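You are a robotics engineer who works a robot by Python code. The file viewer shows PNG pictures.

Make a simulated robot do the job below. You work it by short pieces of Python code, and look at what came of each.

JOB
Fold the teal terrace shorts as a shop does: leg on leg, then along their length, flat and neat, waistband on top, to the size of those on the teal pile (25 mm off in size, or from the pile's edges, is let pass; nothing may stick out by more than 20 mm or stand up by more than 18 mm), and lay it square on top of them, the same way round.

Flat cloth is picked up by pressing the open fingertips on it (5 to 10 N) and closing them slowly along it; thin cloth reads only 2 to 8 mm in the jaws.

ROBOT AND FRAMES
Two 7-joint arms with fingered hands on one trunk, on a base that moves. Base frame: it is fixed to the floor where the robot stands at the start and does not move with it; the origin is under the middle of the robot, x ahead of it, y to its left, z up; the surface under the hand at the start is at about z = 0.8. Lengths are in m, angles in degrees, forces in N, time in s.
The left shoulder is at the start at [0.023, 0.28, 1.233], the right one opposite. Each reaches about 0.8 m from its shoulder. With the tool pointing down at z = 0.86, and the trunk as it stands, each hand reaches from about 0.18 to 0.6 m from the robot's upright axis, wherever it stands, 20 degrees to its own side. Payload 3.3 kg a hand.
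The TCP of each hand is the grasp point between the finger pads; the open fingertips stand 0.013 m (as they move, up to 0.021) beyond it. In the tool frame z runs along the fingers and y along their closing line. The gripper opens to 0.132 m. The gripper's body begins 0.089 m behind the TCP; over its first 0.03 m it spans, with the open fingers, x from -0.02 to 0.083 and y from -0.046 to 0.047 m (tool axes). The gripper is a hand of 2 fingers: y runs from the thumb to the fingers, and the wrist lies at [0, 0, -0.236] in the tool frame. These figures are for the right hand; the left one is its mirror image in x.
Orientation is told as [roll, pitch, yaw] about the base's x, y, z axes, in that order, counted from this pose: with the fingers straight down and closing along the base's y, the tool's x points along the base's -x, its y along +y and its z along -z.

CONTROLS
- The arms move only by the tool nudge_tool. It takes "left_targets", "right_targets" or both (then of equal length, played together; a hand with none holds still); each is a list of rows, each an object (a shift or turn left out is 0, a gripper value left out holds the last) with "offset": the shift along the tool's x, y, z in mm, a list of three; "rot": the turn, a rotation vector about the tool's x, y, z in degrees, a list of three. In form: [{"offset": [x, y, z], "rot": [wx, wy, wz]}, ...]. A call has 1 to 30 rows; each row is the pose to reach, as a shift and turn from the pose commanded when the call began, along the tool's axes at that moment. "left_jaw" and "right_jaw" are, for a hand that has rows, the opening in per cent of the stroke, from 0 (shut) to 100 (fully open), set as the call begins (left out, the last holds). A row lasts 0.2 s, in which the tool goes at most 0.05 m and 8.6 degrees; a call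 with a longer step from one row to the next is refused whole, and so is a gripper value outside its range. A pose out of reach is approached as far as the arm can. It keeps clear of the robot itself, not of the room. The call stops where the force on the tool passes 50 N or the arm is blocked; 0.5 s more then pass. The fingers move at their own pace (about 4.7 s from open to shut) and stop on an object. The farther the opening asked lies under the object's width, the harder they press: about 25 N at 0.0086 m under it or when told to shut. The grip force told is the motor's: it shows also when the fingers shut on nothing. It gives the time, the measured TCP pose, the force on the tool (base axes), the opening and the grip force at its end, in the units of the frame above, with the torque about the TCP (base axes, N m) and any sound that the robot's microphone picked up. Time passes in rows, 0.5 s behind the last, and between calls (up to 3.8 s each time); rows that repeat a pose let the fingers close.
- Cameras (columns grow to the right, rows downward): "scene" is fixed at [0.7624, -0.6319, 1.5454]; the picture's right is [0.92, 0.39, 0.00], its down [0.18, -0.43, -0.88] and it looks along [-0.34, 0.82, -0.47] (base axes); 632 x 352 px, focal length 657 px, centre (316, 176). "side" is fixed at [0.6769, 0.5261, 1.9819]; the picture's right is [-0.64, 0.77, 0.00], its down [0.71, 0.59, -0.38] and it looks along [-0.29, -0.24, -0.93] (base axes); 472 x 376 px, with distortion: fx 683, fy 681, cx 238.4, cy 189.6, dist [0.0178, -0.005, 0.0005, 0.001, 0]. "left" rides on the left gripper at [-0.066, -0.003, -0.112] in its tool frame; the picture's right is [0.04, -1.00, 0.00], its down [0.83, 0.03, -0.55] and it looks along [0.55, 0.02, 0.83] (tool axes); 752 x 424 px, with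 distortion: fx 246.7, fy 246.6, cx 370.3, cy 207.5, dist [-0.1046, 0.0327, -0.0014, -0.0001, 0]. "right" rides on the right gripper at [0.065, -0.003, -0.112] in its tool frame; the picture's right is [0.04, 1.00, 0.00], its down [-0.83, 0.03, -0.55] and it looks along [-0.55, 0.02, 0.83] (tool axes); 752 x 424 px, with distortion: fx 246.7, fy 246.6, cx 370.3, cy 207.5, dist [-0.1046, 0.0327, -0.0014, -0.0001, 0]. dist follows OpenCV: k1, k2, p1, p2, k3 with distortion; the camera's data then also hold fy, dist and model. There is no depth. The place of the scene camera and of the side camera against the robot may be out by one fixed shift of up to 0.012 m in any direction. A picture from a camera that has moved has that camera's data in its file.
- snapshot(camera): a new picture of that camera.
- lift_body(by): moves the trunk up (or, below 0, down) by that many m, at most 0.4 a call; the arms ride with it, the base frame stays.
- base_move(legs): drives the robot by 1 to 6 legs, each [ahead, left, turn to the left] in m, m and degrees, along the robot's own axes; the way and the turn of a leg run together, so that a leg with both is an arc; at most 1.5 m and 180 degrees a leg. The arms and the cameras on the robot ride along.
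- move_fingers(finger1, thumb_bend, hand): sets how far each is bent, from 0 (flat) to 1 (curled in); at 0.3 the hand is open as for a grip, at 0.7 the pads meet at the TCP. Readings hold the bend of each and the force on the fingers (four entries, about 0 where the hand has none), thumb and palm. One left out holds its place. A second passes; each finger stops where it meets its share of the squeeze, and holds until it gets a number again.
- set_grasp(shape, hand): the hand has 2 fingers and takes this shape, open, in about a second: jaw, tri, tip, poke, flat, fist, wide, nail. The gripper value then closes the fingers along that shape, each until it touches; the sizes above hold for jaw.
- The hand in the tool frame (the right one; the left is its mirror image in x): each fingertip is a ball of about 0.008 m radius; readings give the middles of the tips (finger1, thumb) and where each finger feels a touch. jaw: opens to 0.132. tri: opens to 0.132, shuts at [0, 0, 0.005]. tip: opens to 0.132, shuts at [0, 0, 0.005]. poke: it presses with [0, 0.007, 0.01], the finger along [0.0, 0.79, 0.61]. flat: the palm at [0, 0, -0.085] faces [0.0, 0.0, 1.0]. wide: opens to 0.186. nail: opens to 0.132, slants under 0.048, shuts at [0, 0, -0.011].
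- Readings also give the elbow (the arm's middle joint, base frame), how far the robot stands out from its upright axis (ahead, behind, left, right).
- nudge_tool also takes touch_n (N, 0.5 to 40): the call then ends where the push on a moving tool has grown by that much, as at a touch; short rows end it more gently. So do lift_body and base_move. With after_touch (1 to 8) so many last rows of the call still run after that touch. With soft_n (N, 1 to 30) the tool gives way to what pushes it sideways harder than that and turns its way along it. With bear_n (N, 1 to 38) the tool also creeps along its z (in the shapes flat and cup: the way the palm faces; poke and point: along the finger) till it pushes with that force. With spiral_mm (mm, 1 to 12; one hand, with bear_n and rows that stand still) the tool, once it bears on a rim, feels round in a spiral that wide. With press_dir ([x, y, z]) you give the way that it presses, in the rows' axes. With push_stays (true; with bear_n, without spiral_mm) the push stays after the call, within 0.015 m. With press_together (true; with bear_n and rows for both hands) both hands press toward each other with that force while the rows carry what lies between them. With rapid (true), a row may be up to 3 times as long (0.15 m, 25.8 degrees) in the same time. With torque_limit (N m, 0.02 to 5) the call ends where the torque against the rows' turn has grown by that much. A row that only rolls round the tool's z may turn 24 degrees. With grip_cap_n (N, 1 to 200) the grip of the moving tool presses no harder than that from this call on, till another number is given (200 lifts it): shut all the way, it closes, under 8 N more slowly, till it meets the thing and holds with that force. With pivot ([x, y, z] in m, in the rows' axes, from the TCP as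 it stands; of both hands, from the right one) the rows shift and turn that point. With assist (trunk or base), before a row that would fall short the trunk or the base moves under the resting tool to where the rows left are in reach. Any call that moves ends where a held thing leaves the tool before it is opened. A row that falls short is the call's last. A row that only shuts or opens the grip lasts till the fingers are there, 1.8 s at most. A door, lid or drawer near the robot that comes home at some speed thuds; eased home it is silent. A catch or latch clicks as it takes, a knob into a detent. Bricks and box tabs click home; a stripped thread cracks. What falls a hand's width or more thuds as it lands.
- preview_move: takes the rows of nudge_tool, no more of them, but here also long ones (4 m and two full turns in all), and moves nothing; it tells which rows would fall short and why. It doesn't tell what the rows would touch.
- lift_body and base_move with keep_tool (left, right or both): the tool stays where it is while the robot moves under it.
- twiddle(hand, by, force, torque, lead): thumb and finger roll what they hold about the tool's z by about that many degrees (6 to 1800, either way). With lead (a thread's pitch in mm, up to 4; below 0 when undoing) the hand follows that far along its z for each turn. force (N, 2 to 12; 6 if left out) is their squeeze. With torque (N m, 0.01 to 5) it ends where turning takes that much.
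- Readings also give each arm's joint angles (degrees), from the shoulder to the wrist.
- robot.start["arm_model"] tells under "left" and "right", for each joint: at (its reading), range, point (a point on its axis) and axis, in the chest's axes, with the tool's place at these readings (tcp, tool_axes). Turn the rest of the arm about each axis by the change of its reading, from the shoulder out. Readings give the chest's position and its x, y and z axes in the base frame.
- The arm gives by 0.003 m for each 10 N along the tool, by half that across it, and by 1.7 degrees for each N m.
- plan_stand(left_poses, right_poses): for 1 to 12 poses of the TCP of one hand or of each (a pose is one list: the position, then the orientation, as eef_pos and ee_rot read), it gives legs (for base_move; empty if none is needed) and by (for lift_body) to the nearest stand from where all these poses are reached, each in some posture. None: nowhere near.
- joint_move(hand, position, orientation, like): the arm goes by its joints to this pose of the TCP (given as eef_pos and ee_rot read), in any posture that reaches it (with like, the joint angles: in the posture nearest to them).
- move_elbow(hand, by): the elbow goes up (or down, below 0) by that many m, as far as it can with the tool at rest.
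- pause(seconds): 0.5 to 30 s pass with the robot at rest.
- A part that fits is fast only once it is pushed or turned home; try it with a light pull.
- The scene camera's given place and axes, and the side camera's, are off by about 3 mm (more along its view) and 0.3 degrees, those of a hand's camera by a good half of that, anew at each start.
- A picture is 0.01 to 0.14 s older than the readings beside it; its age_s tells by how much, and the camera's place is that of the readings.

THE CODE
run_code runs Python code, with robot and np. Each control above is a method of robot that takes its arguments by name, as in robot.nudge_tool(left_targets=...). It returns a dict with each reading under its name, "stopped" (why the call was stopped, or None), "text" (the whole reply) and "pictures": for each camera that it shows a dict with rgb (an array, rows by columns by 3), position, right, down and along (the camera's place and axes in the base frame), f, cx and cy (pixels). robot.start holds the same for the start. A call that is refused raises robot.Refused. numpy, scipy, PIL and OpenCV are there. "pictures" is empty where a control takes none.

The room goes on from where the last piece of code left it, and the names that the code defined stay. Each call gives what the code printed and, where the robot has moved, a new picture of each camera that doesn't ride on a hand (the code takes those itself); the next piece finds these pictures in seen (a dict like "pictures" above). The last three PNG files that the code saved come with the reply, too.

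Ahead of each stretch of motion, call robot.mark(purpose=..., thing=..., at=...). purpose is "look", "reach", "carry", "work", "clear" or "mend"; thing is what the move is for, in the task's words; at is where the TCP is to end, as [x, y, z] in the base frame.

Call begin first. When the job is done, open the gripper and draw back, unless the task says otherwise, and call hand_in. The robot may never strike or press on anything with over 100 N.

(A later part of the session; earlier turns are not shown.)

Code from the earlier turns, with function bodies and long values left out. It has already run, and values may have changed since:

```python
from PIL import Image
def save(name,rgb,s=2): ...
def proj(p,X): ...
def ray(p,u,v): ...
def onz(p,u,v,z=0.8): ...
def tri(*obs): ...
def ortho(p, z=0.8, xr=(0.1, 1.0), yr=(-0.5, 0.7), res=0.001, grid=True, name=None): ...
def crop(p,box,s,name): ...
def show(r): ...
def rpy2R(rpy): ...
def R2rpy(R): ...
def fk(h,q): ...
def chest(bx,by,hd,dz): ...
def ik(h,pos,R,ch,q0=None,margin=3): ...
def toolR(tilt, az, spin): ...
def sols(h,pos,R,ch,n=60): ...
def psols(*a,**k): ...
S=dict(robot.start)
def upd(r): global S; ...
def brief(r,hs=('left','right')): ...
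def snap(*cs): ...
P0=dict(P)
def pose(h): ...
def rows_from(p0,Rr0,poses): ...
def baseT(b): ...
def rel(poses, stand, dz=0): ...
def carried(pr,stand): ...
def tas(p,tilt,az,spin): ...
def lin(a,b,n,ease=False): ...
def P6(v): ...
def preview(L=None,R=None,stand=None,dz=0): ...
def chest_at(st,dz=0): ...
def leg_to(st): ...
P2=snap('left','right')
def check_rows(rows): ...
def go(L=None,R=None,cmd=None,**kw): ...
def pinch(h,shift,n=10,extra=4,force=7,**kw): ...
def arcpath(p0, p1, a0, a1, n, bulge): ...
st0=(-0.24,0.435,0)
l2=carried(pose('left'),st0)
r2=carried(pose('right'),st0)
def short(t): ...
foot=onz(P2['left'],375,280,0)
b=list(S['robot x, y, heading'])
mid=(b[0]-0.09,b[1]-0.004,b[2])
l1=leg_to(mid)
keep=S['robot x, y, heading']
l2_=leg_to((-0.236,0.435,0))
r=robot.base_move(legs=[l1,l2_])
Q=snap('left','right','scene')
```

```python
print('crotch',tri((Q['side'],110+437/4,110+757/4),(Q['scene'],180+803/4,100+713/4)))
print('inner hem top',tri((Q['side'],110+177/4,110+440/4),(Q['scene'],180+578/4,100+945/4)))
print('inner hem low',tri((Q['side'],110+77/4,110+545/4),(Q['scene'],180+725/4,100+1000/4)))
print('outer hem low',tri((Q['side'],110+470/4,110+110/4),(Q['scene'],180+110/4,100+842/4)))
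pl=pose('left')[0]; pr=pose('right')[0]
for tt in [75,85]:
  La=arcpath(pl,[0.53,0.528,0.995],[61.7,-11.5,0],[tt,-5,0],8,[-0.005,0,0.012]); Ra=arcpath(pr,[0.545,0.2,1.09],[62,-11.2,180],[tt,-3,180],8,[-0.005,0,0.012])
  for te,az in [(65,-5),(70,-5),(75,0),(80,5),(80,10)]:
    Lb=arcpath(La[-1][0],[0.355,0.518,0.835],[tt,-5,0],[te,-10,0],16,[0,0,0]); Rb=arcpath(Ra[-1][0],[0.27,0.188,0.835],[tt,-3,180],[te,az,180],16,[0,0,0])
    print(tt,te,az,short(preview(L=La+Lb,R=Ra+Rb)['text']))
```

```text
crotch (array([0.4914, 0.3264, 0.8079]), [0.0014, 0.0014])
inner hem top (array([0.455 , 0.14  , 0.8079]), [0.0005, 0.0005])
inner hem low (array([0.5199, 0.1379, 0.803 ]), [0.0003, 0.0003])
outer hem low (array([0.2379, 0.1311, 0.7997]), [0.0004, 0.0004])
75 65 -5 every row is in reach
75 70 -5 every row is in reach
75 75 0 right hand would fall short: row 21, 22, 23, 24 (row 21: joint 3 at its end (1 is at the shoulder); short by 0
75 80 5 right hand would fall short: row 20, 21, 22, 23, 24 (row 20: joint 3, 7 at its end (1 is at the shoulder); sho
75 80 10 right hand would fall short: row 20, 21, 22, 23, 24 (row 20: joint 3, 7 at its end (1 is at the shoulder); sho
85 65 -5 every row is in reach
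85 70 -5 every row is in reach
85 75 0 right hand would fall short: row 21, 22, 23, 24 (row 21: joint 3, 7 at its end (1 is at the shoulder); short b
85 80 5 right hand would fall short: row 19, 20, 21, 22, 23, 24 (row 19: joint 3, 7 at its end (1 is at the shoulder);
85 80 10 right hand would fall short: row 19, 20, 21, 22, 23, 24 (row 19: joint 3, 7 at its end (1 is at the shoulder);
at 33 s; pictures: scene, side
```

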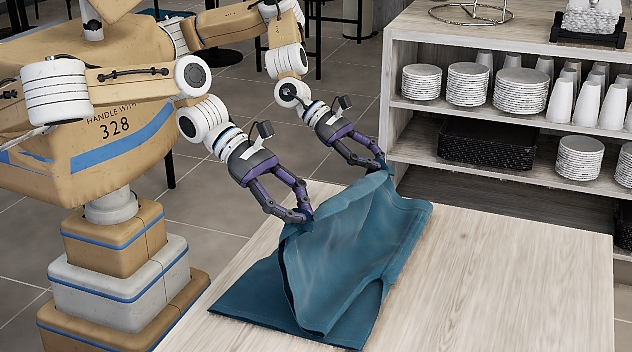

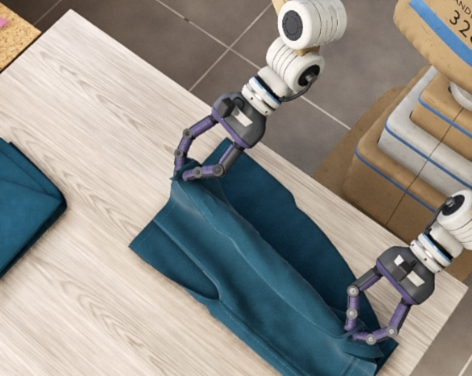

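```python
La=arcpath(pl,[0.545,0.528,0.99],[61.7,-11.5,0],[88,-5,0],10,[-0.005,0,0.008]); Ra=arcpath(pr,[0.56,0.2,1.082],[62,-11.2,180],[88,-3,180],10,[-0.005,0,0.008])
t=short(preview(L=La,R=Ra)['text']); print(t); assert 'every' in t
robot.mark(purpose='mend',thing='teal terrace shorts, bring the fold back to the centre seam',at=[0.56,0.2,1.082])
r=go(La,Ra)
Q=snap('left','right','scene','side'); crop(Q['scene'],(180,60,500,352),4,'a.png'); crop(Q['side'],(60,110,420,376),3,'b.png'); save('l.png',Q['left']['rgb'])
```

```text
every row is in reach
t 35.9 stopped None base [-0.2381, 0.4368, -0.3] chest [-0.2194, 0.4339, 1.0842]
  left [0.547, 0.5266, 0.989] [5.9, -87.8, -11.1] F [0.2, -1.5, -0.3] gap 0.009 grip 24.6 q [98.6, -3.3, -130.4, 41.1, -4.6, -35.5, -136.6] elb [0.085, 0.676, 1.089] tips [[0.0002, 0.02, 0.0026], [0.0001, 0.0035, 0.002]]
  right [0.5612, 0.1999, 1.0819] [-2.6, 87.9, 174.3] F [1.9, 0.8, 3.3] gap 0.0 grip 25.2 q [110.7, 12.5, -126.6, 51.2, -11.3, -32.2, -138.1] elb [0.076, 0.113, 1.152] tips [[-0.0001, 0.0144, 0.0048], [-0.0005, -0.0055, 0.0052]]
at 37 s; pictures: scene, side, a.png, b.png, l.png
```

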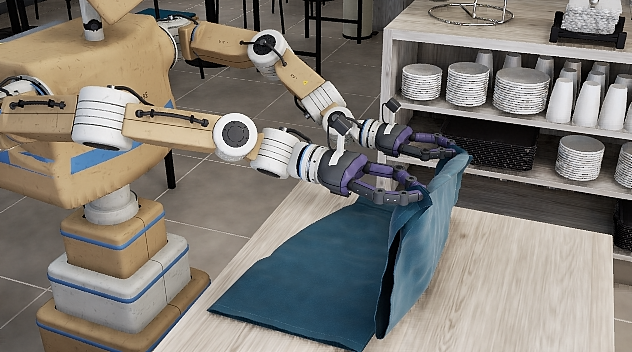

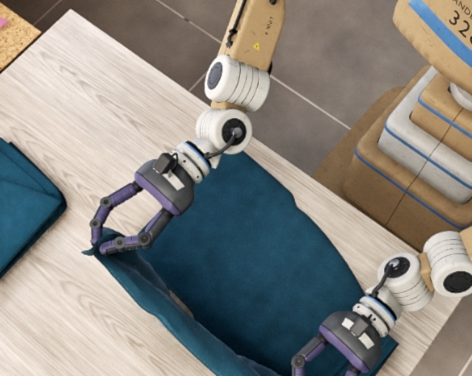

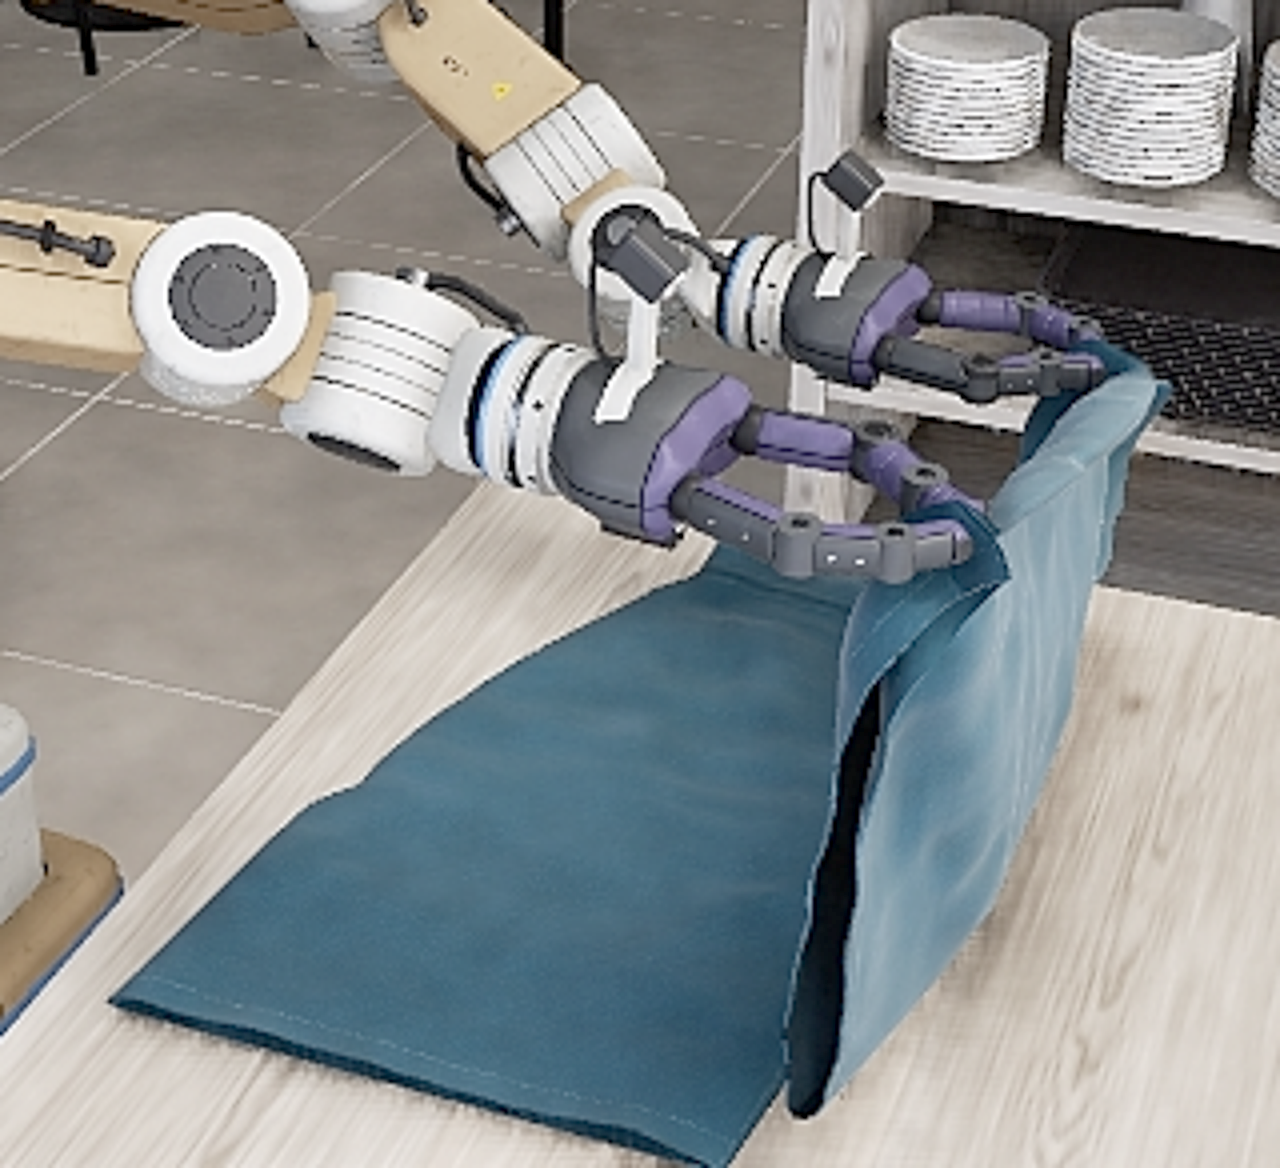

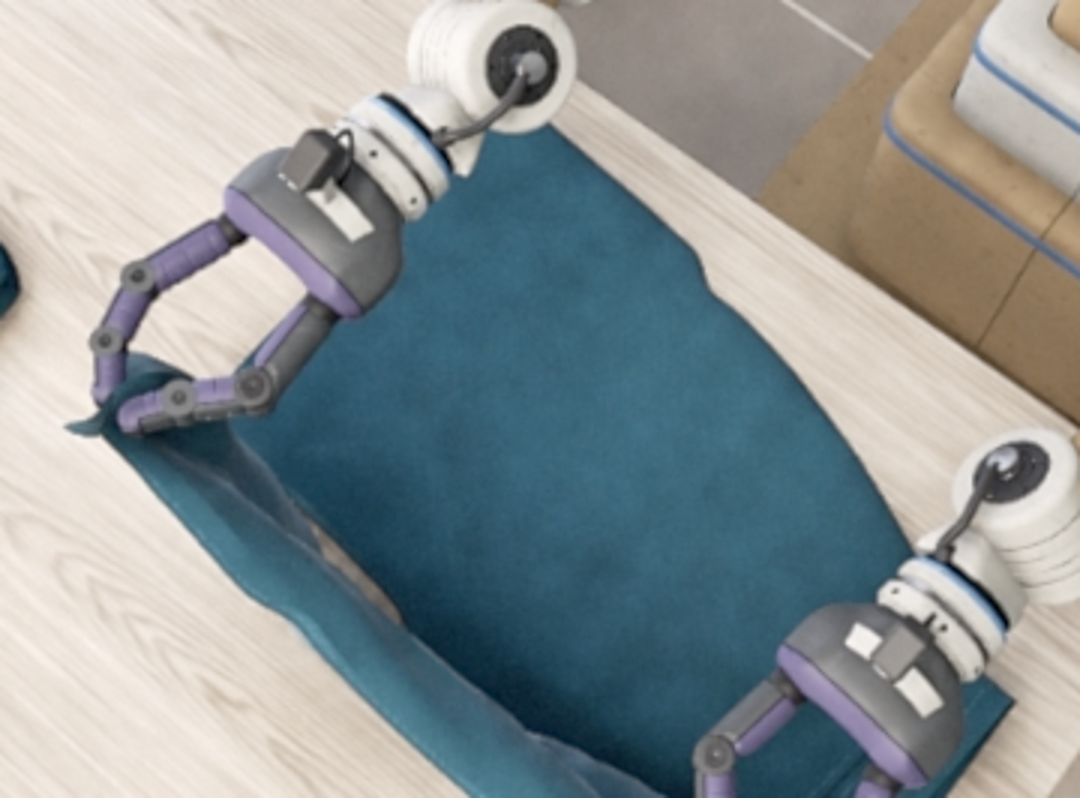

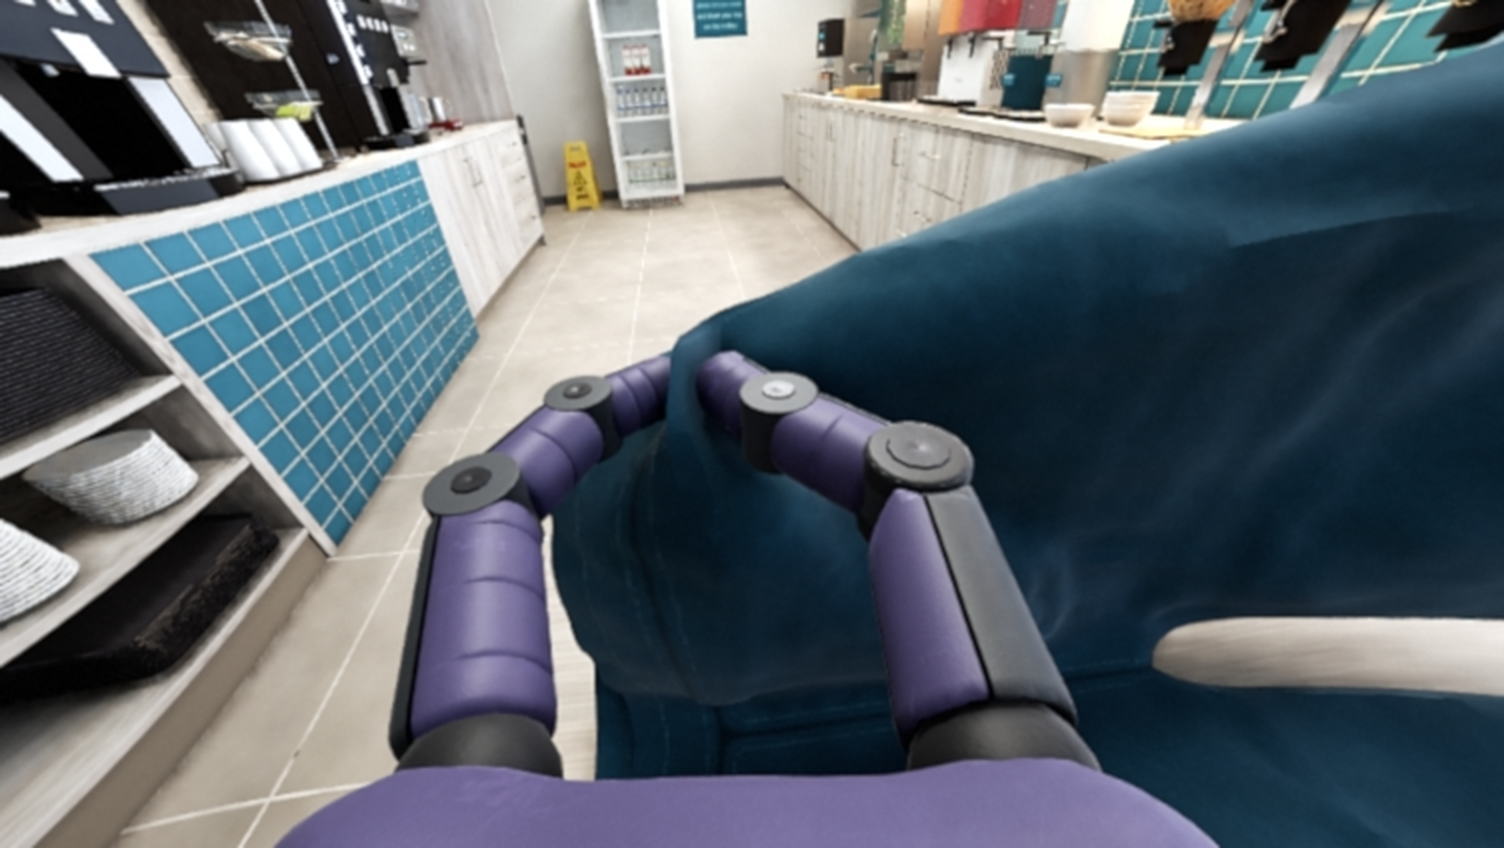

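```python
pl=pose('left')[0]; pr=pose('right')[0]
Lb=arcpath(pl,[0.385,0.52,0.842],[88,-5,0],[74,-8,0],18,[-0.003,0,0.003]); Rb=arcpath(pr,[0.305,0.192,0.845],[88,-3,180],[70,-5,180],18,[-0.003,0,0.003])
t=short(preview(L=Lb,R=Rb)['text']); print(t); assert 'every' in t
robot.mark(purpose='work',thing='teal terrace shorts, fold leg on leg',at=[0.305,0.192,0.845])
r=go(Lb,Rb)
def look(box=(180,130,500,352)):
    global Q
    Q=snap('left','right','scene','side'); crop(Q['scene'],box,4,'a.png')
    ortho(Q['side'],z=0.806,xr=(0.15,0.65),yr=(0.05,0.7),res=0.0005,name='o_side.png')
    Image.fromarray(np.vstack([Q['left']['rgb'],Q['right']['rgb']])).resize((1128,1272),Image.LANCZOS).save('lr.png')
look()
```

```text
every row is in reach
t 42.3 stopped None base [-0.2381, 0.4368, -0.3] chest [-0.2204, 0.4338, 1.0842]
  left [0.384, 0.5187, 0.8427] [-1.3, -74.3, -6.5] F [0.5, -0.9, 0.1] gap 0.009 grip 25.0 q [98.4, 9.1, -130.4, 91.1, -11.1, -65.0, -130.5] elb [0.086, 0.739, 1.089] tips [[0.0002, 0.02, 0.0026], [0.0001, 0.0035, 0.002]]
  right [0.3053, 0.1904, 0.8447] [0.4, 70.1, 175.4] F [1.8, 0.9, 3.1] gap 0.0 grip 25.0 q [98.4, 35.4, -123.7, 119.3, -30.1, -80.3, -122.0] elb [0.046, 0.005, 1.088] tips [[-0.0001, 0.0144, 0.0048], [-0.0005, -0.0055, 0.0052]]
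at 43 s; pictures: scene, side, a.png, o_side.png, lr.png
```

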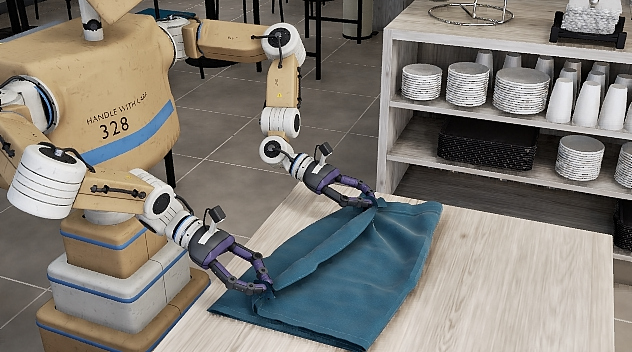

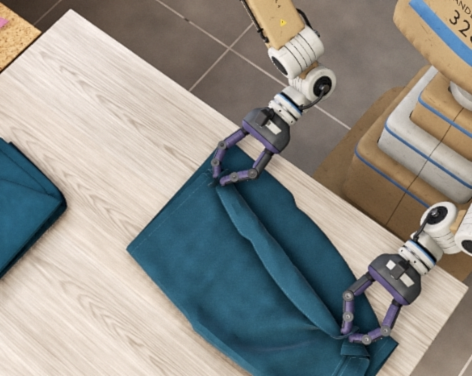

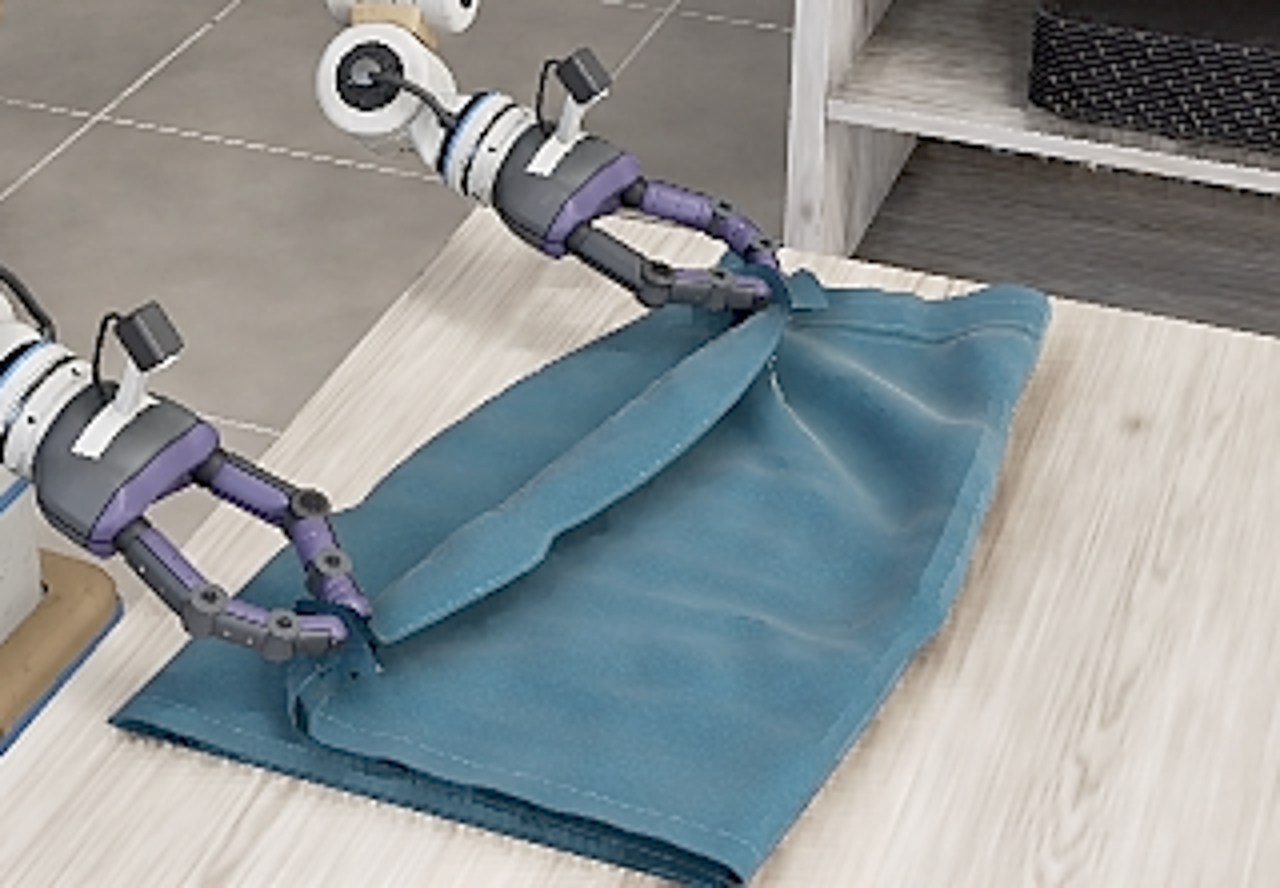

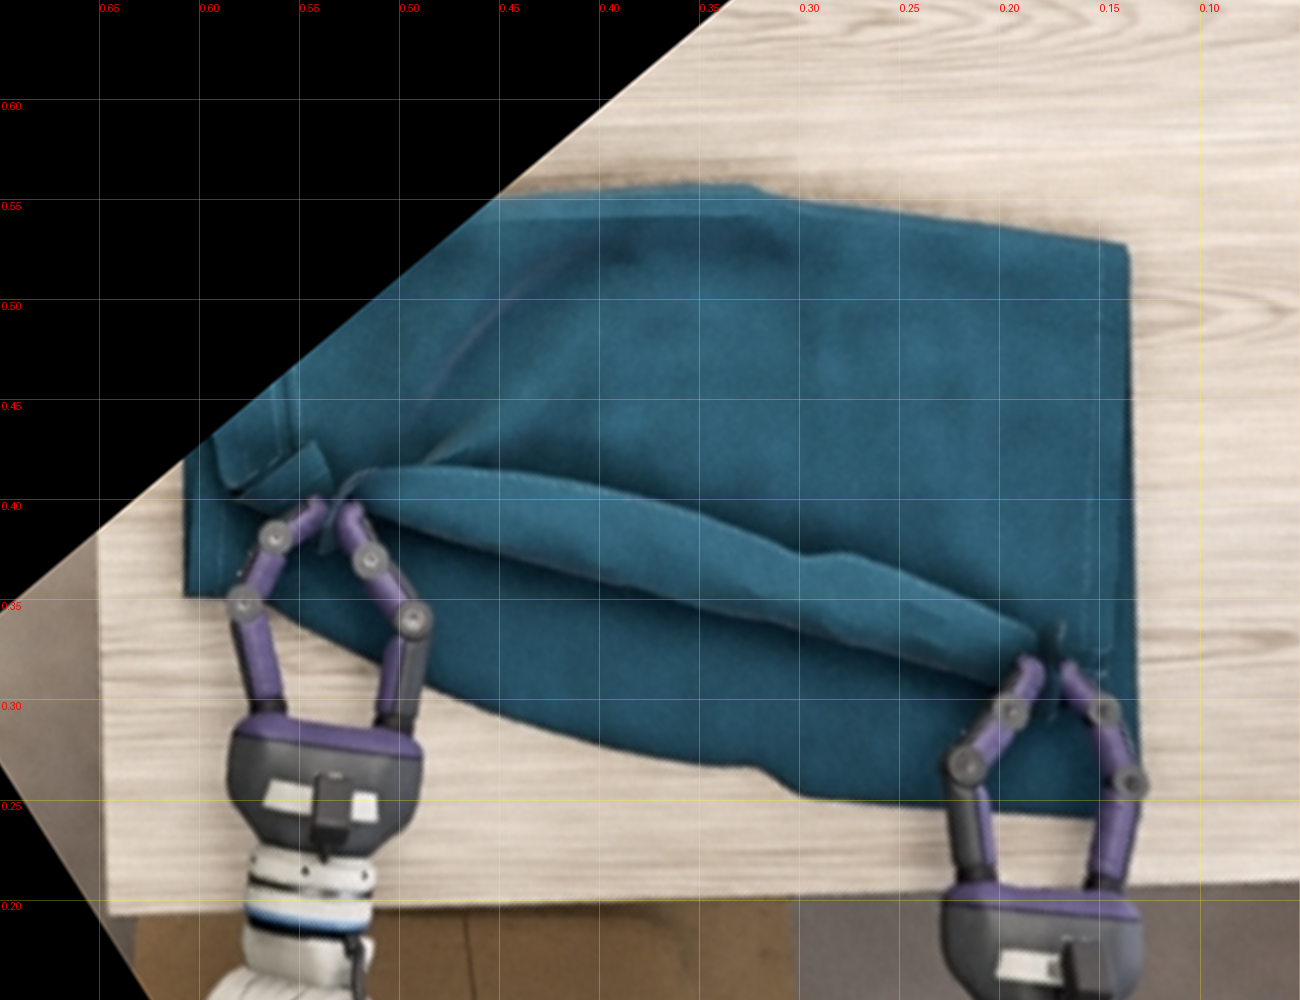

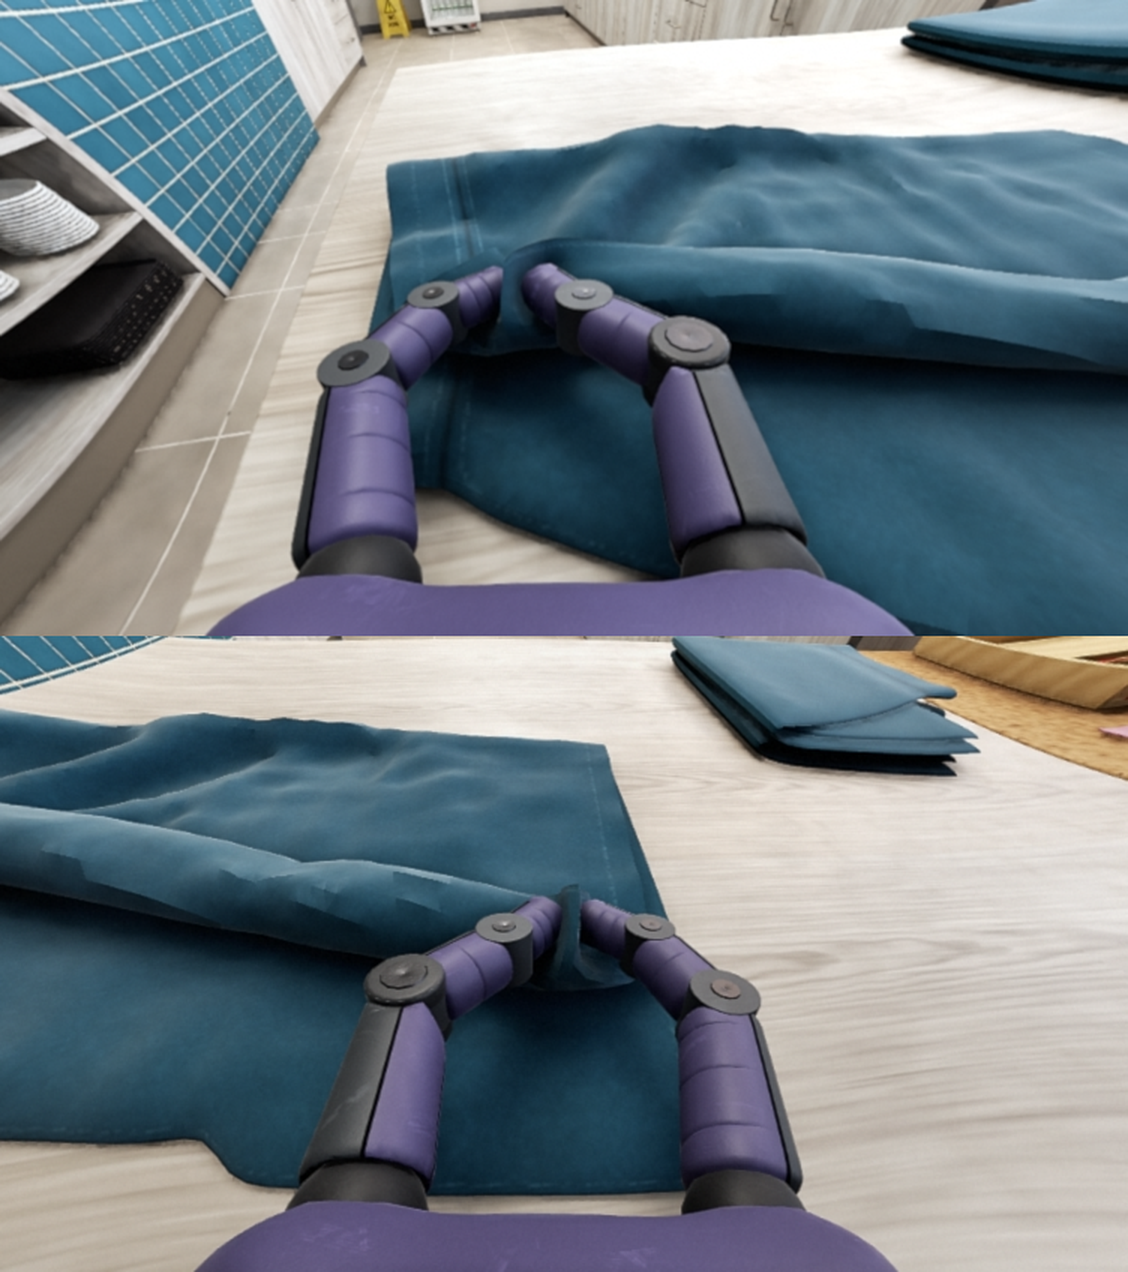

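```python
pl=pose('left')[0]; pr=pose('right')[0]
Lb=arcpath(pl,[0.358,0.532,0.834],[74.3,-8,0],[80,-8,0],6,[0,0,0]); Rb=arcpath(pr,[0.281,0.2,0.834],[70,-5,180],[75,-5,180],6,[0,0,0])
t=short(preview(L=Lb,R=Rb)['text']); print(t); assert 'every' in t
robot.mark(purpose='work',thing='teal terrace shorts, fold leg on leg',at=[0.281,0.2,0.834])
r=go(Lb,Rb); look()
```

```text
every row is in reach
t 44.1 stopped None base [-0.2381, 0.4368, -0.3] chest [-0.2205, 0.4338, 1.0842]
  left [0.3584, 0.5322, 0.8345] [1.7, -79.7, -9.7] F [0.5, -2.1, 0.3] gap 0.0087 grip 24.9 q [101.0, 4.5, -144.9, 96.5, 0.8, -75.3, -127.1] elb [0.087, 0.721, 1.097] tips [[0.0002, 0.02, 0.0026], [0.0001, 0.0035, 0.002]]
  right [0.2805, 0.1998, 0.8346] [-0.8, 75.1, 174.3] F [1.9, 1.4, 3.4] gap 0.0 grip 24.9 q [98.4, 28.3, -133.0, 121.4, -28.0, -91.8, -113.4] elb [0.061, 0.034, 1.086] tips [[-0.0001, 0.0144, 0.0048], [-0.0005, -0.0055, 0.0052]]
at 44 s; pictures: scene, side, a.png, o_side.png, lr.png
```

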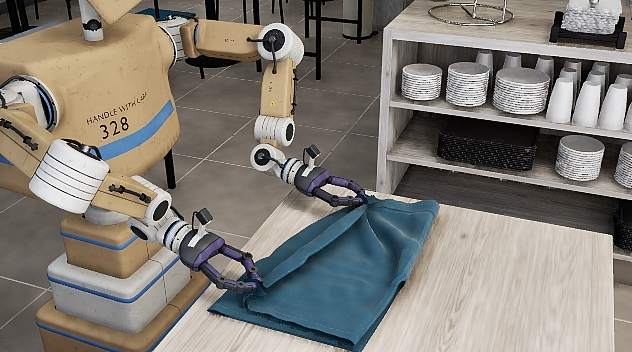

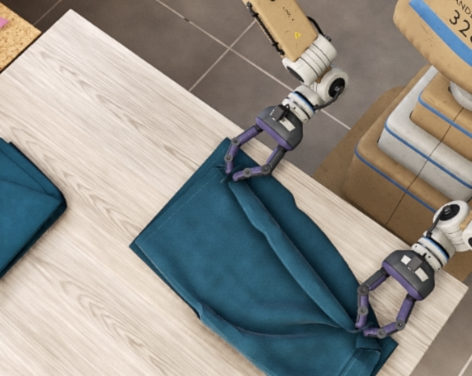

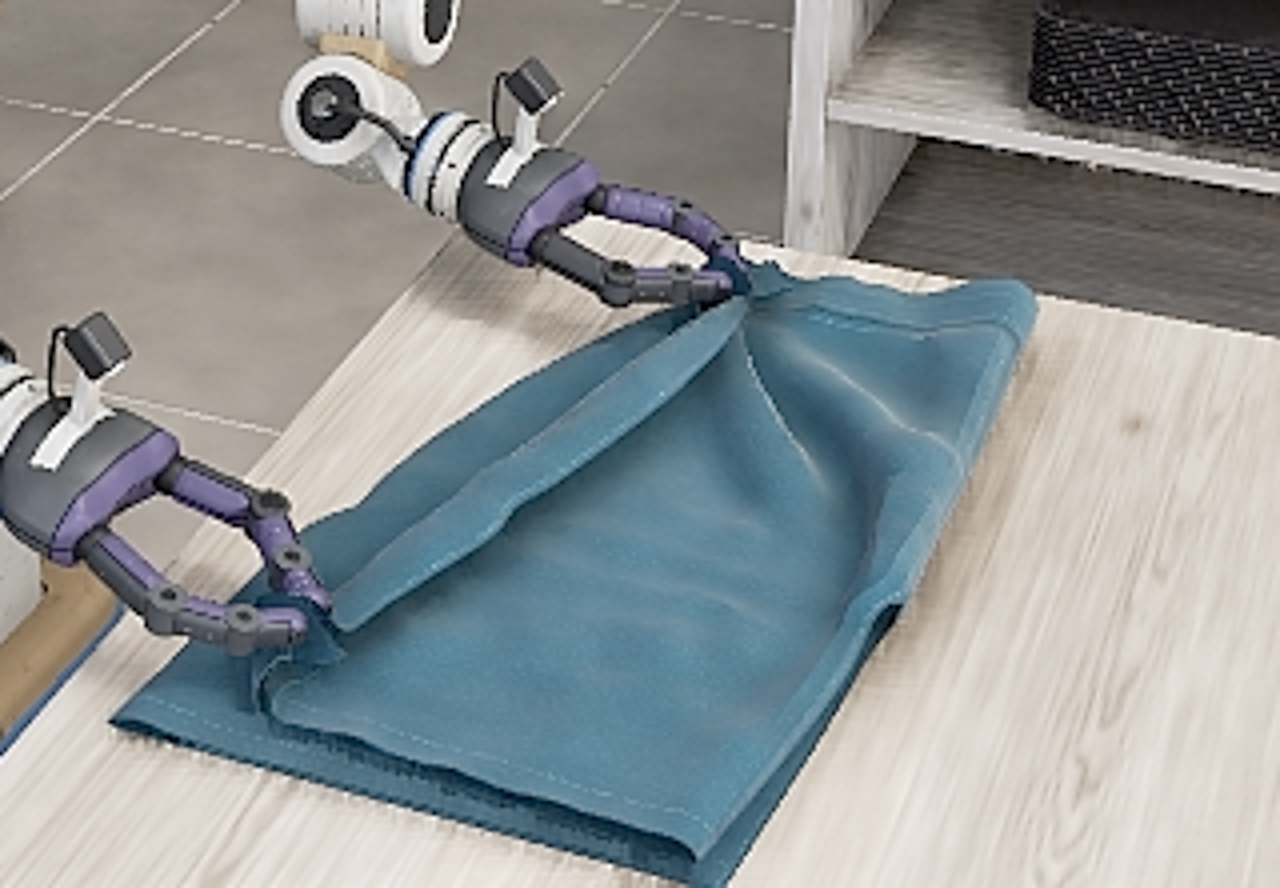

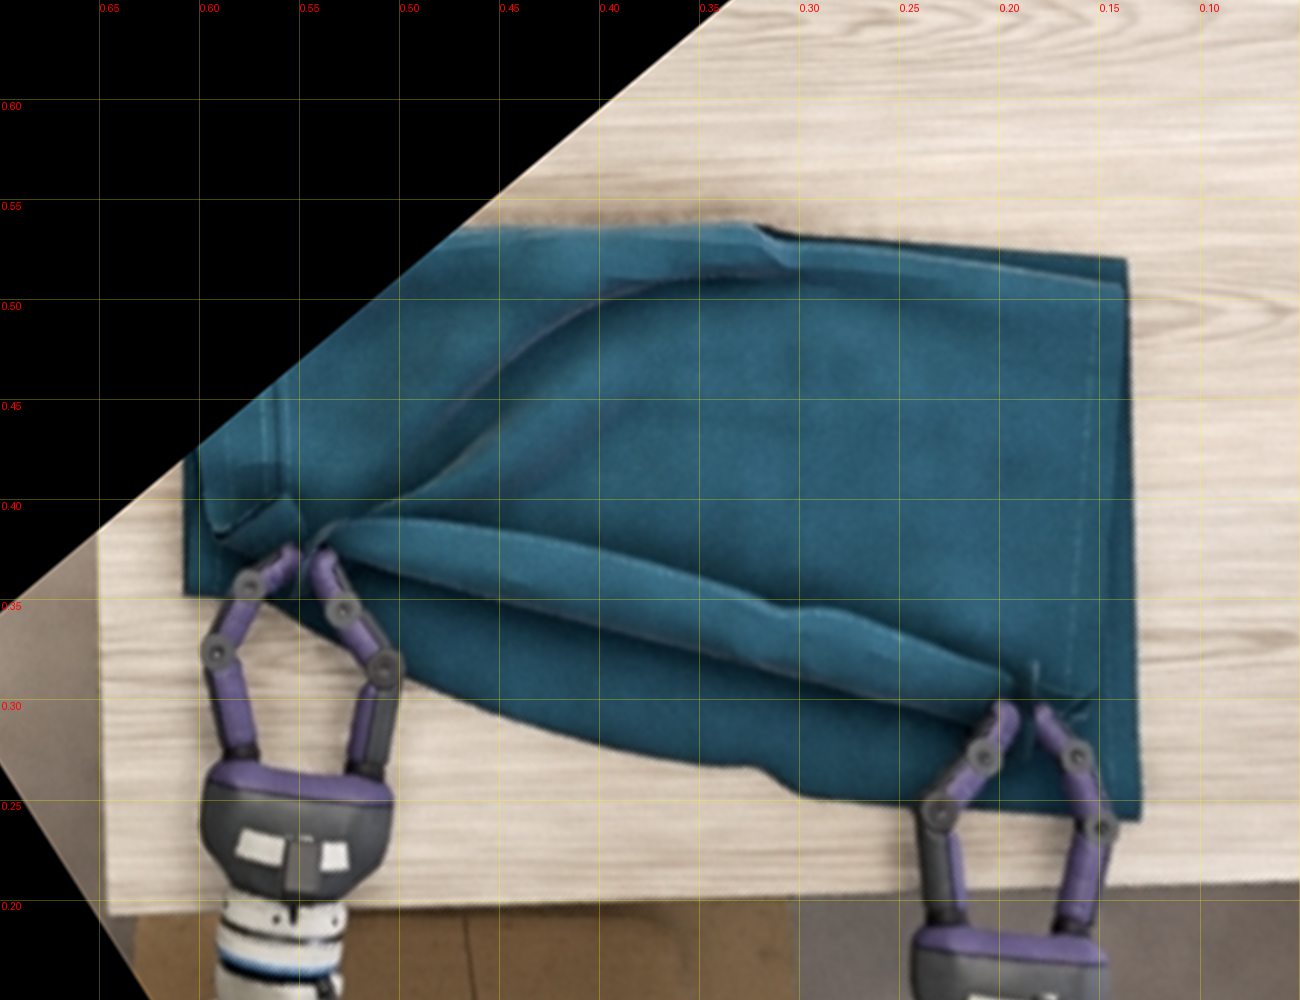

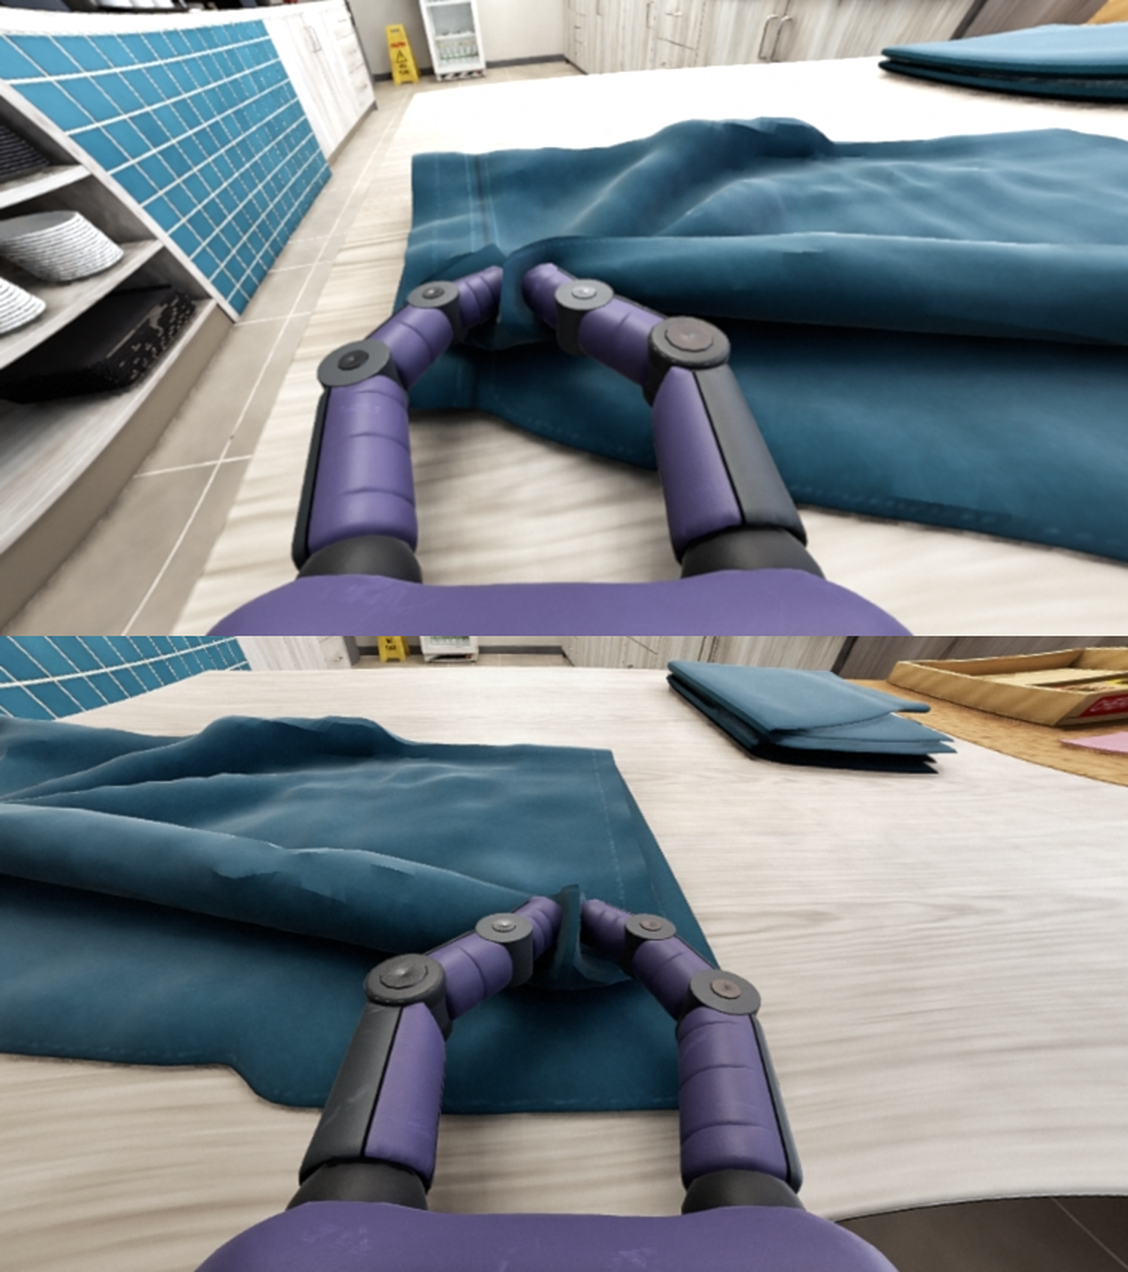

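```python
pl=pose('left')[0]; pr=pose('right')[0]
Lb=arcpath(pl,pl+[0.004,-0.003,0],[80,-8,0],[80,-8,0],3,[0,0,0]); Rb=arcpath(pr,pr+[0.004,-0.004,0],[75,-5,180],[75,-5,180],3,[0,0,0])
Lb+= [Lb[-1]]*5; Rb+=[Rb[-1]]*5
robot.mark(purpose='clear',thing='teal terrace shorts',at=[0.285,0.196,0.834])
r=go(Lb,Rb,left_jaw=42,right_jaw=42); look()
```

```text
t 45.9 stopped None base [-0.2381, 0.4368, -0.3] chest [-0.2207, 0.4339, 1.0842]
  left [0.3623, 0.5293, 0.8346] [-0.4, -79.9, -7.6] F [-0.2, -0.2, 0.4] gap 0.0561 grip 0.0 q [100.5, 4.2, -144.5, 95.1, 0.7, -74.6, -127.0] elb [0.087, 0.719, 1.095] tips [[0.0002, 0.036, 0.0047], [-0.0006, -0.0371, 0.0061]]
  right [0.2841, 0.1964, 0.8344] [-0.6, 75.0, 174.4] F [1.1, 0.6, 3.5] gap 0.0561 grip 0.1 q [99.4, 28.0, -134.1, 120.8, -28.4, -90.7, -112.0] elb [0.062, 0.035, 1.09] tips [[0.0001, 0.035, 0.0055], [0.0004, -0.0367, 0.0052]]
at 46 s; pictures: scene, side, a.png, o_side.png, lr.png
```

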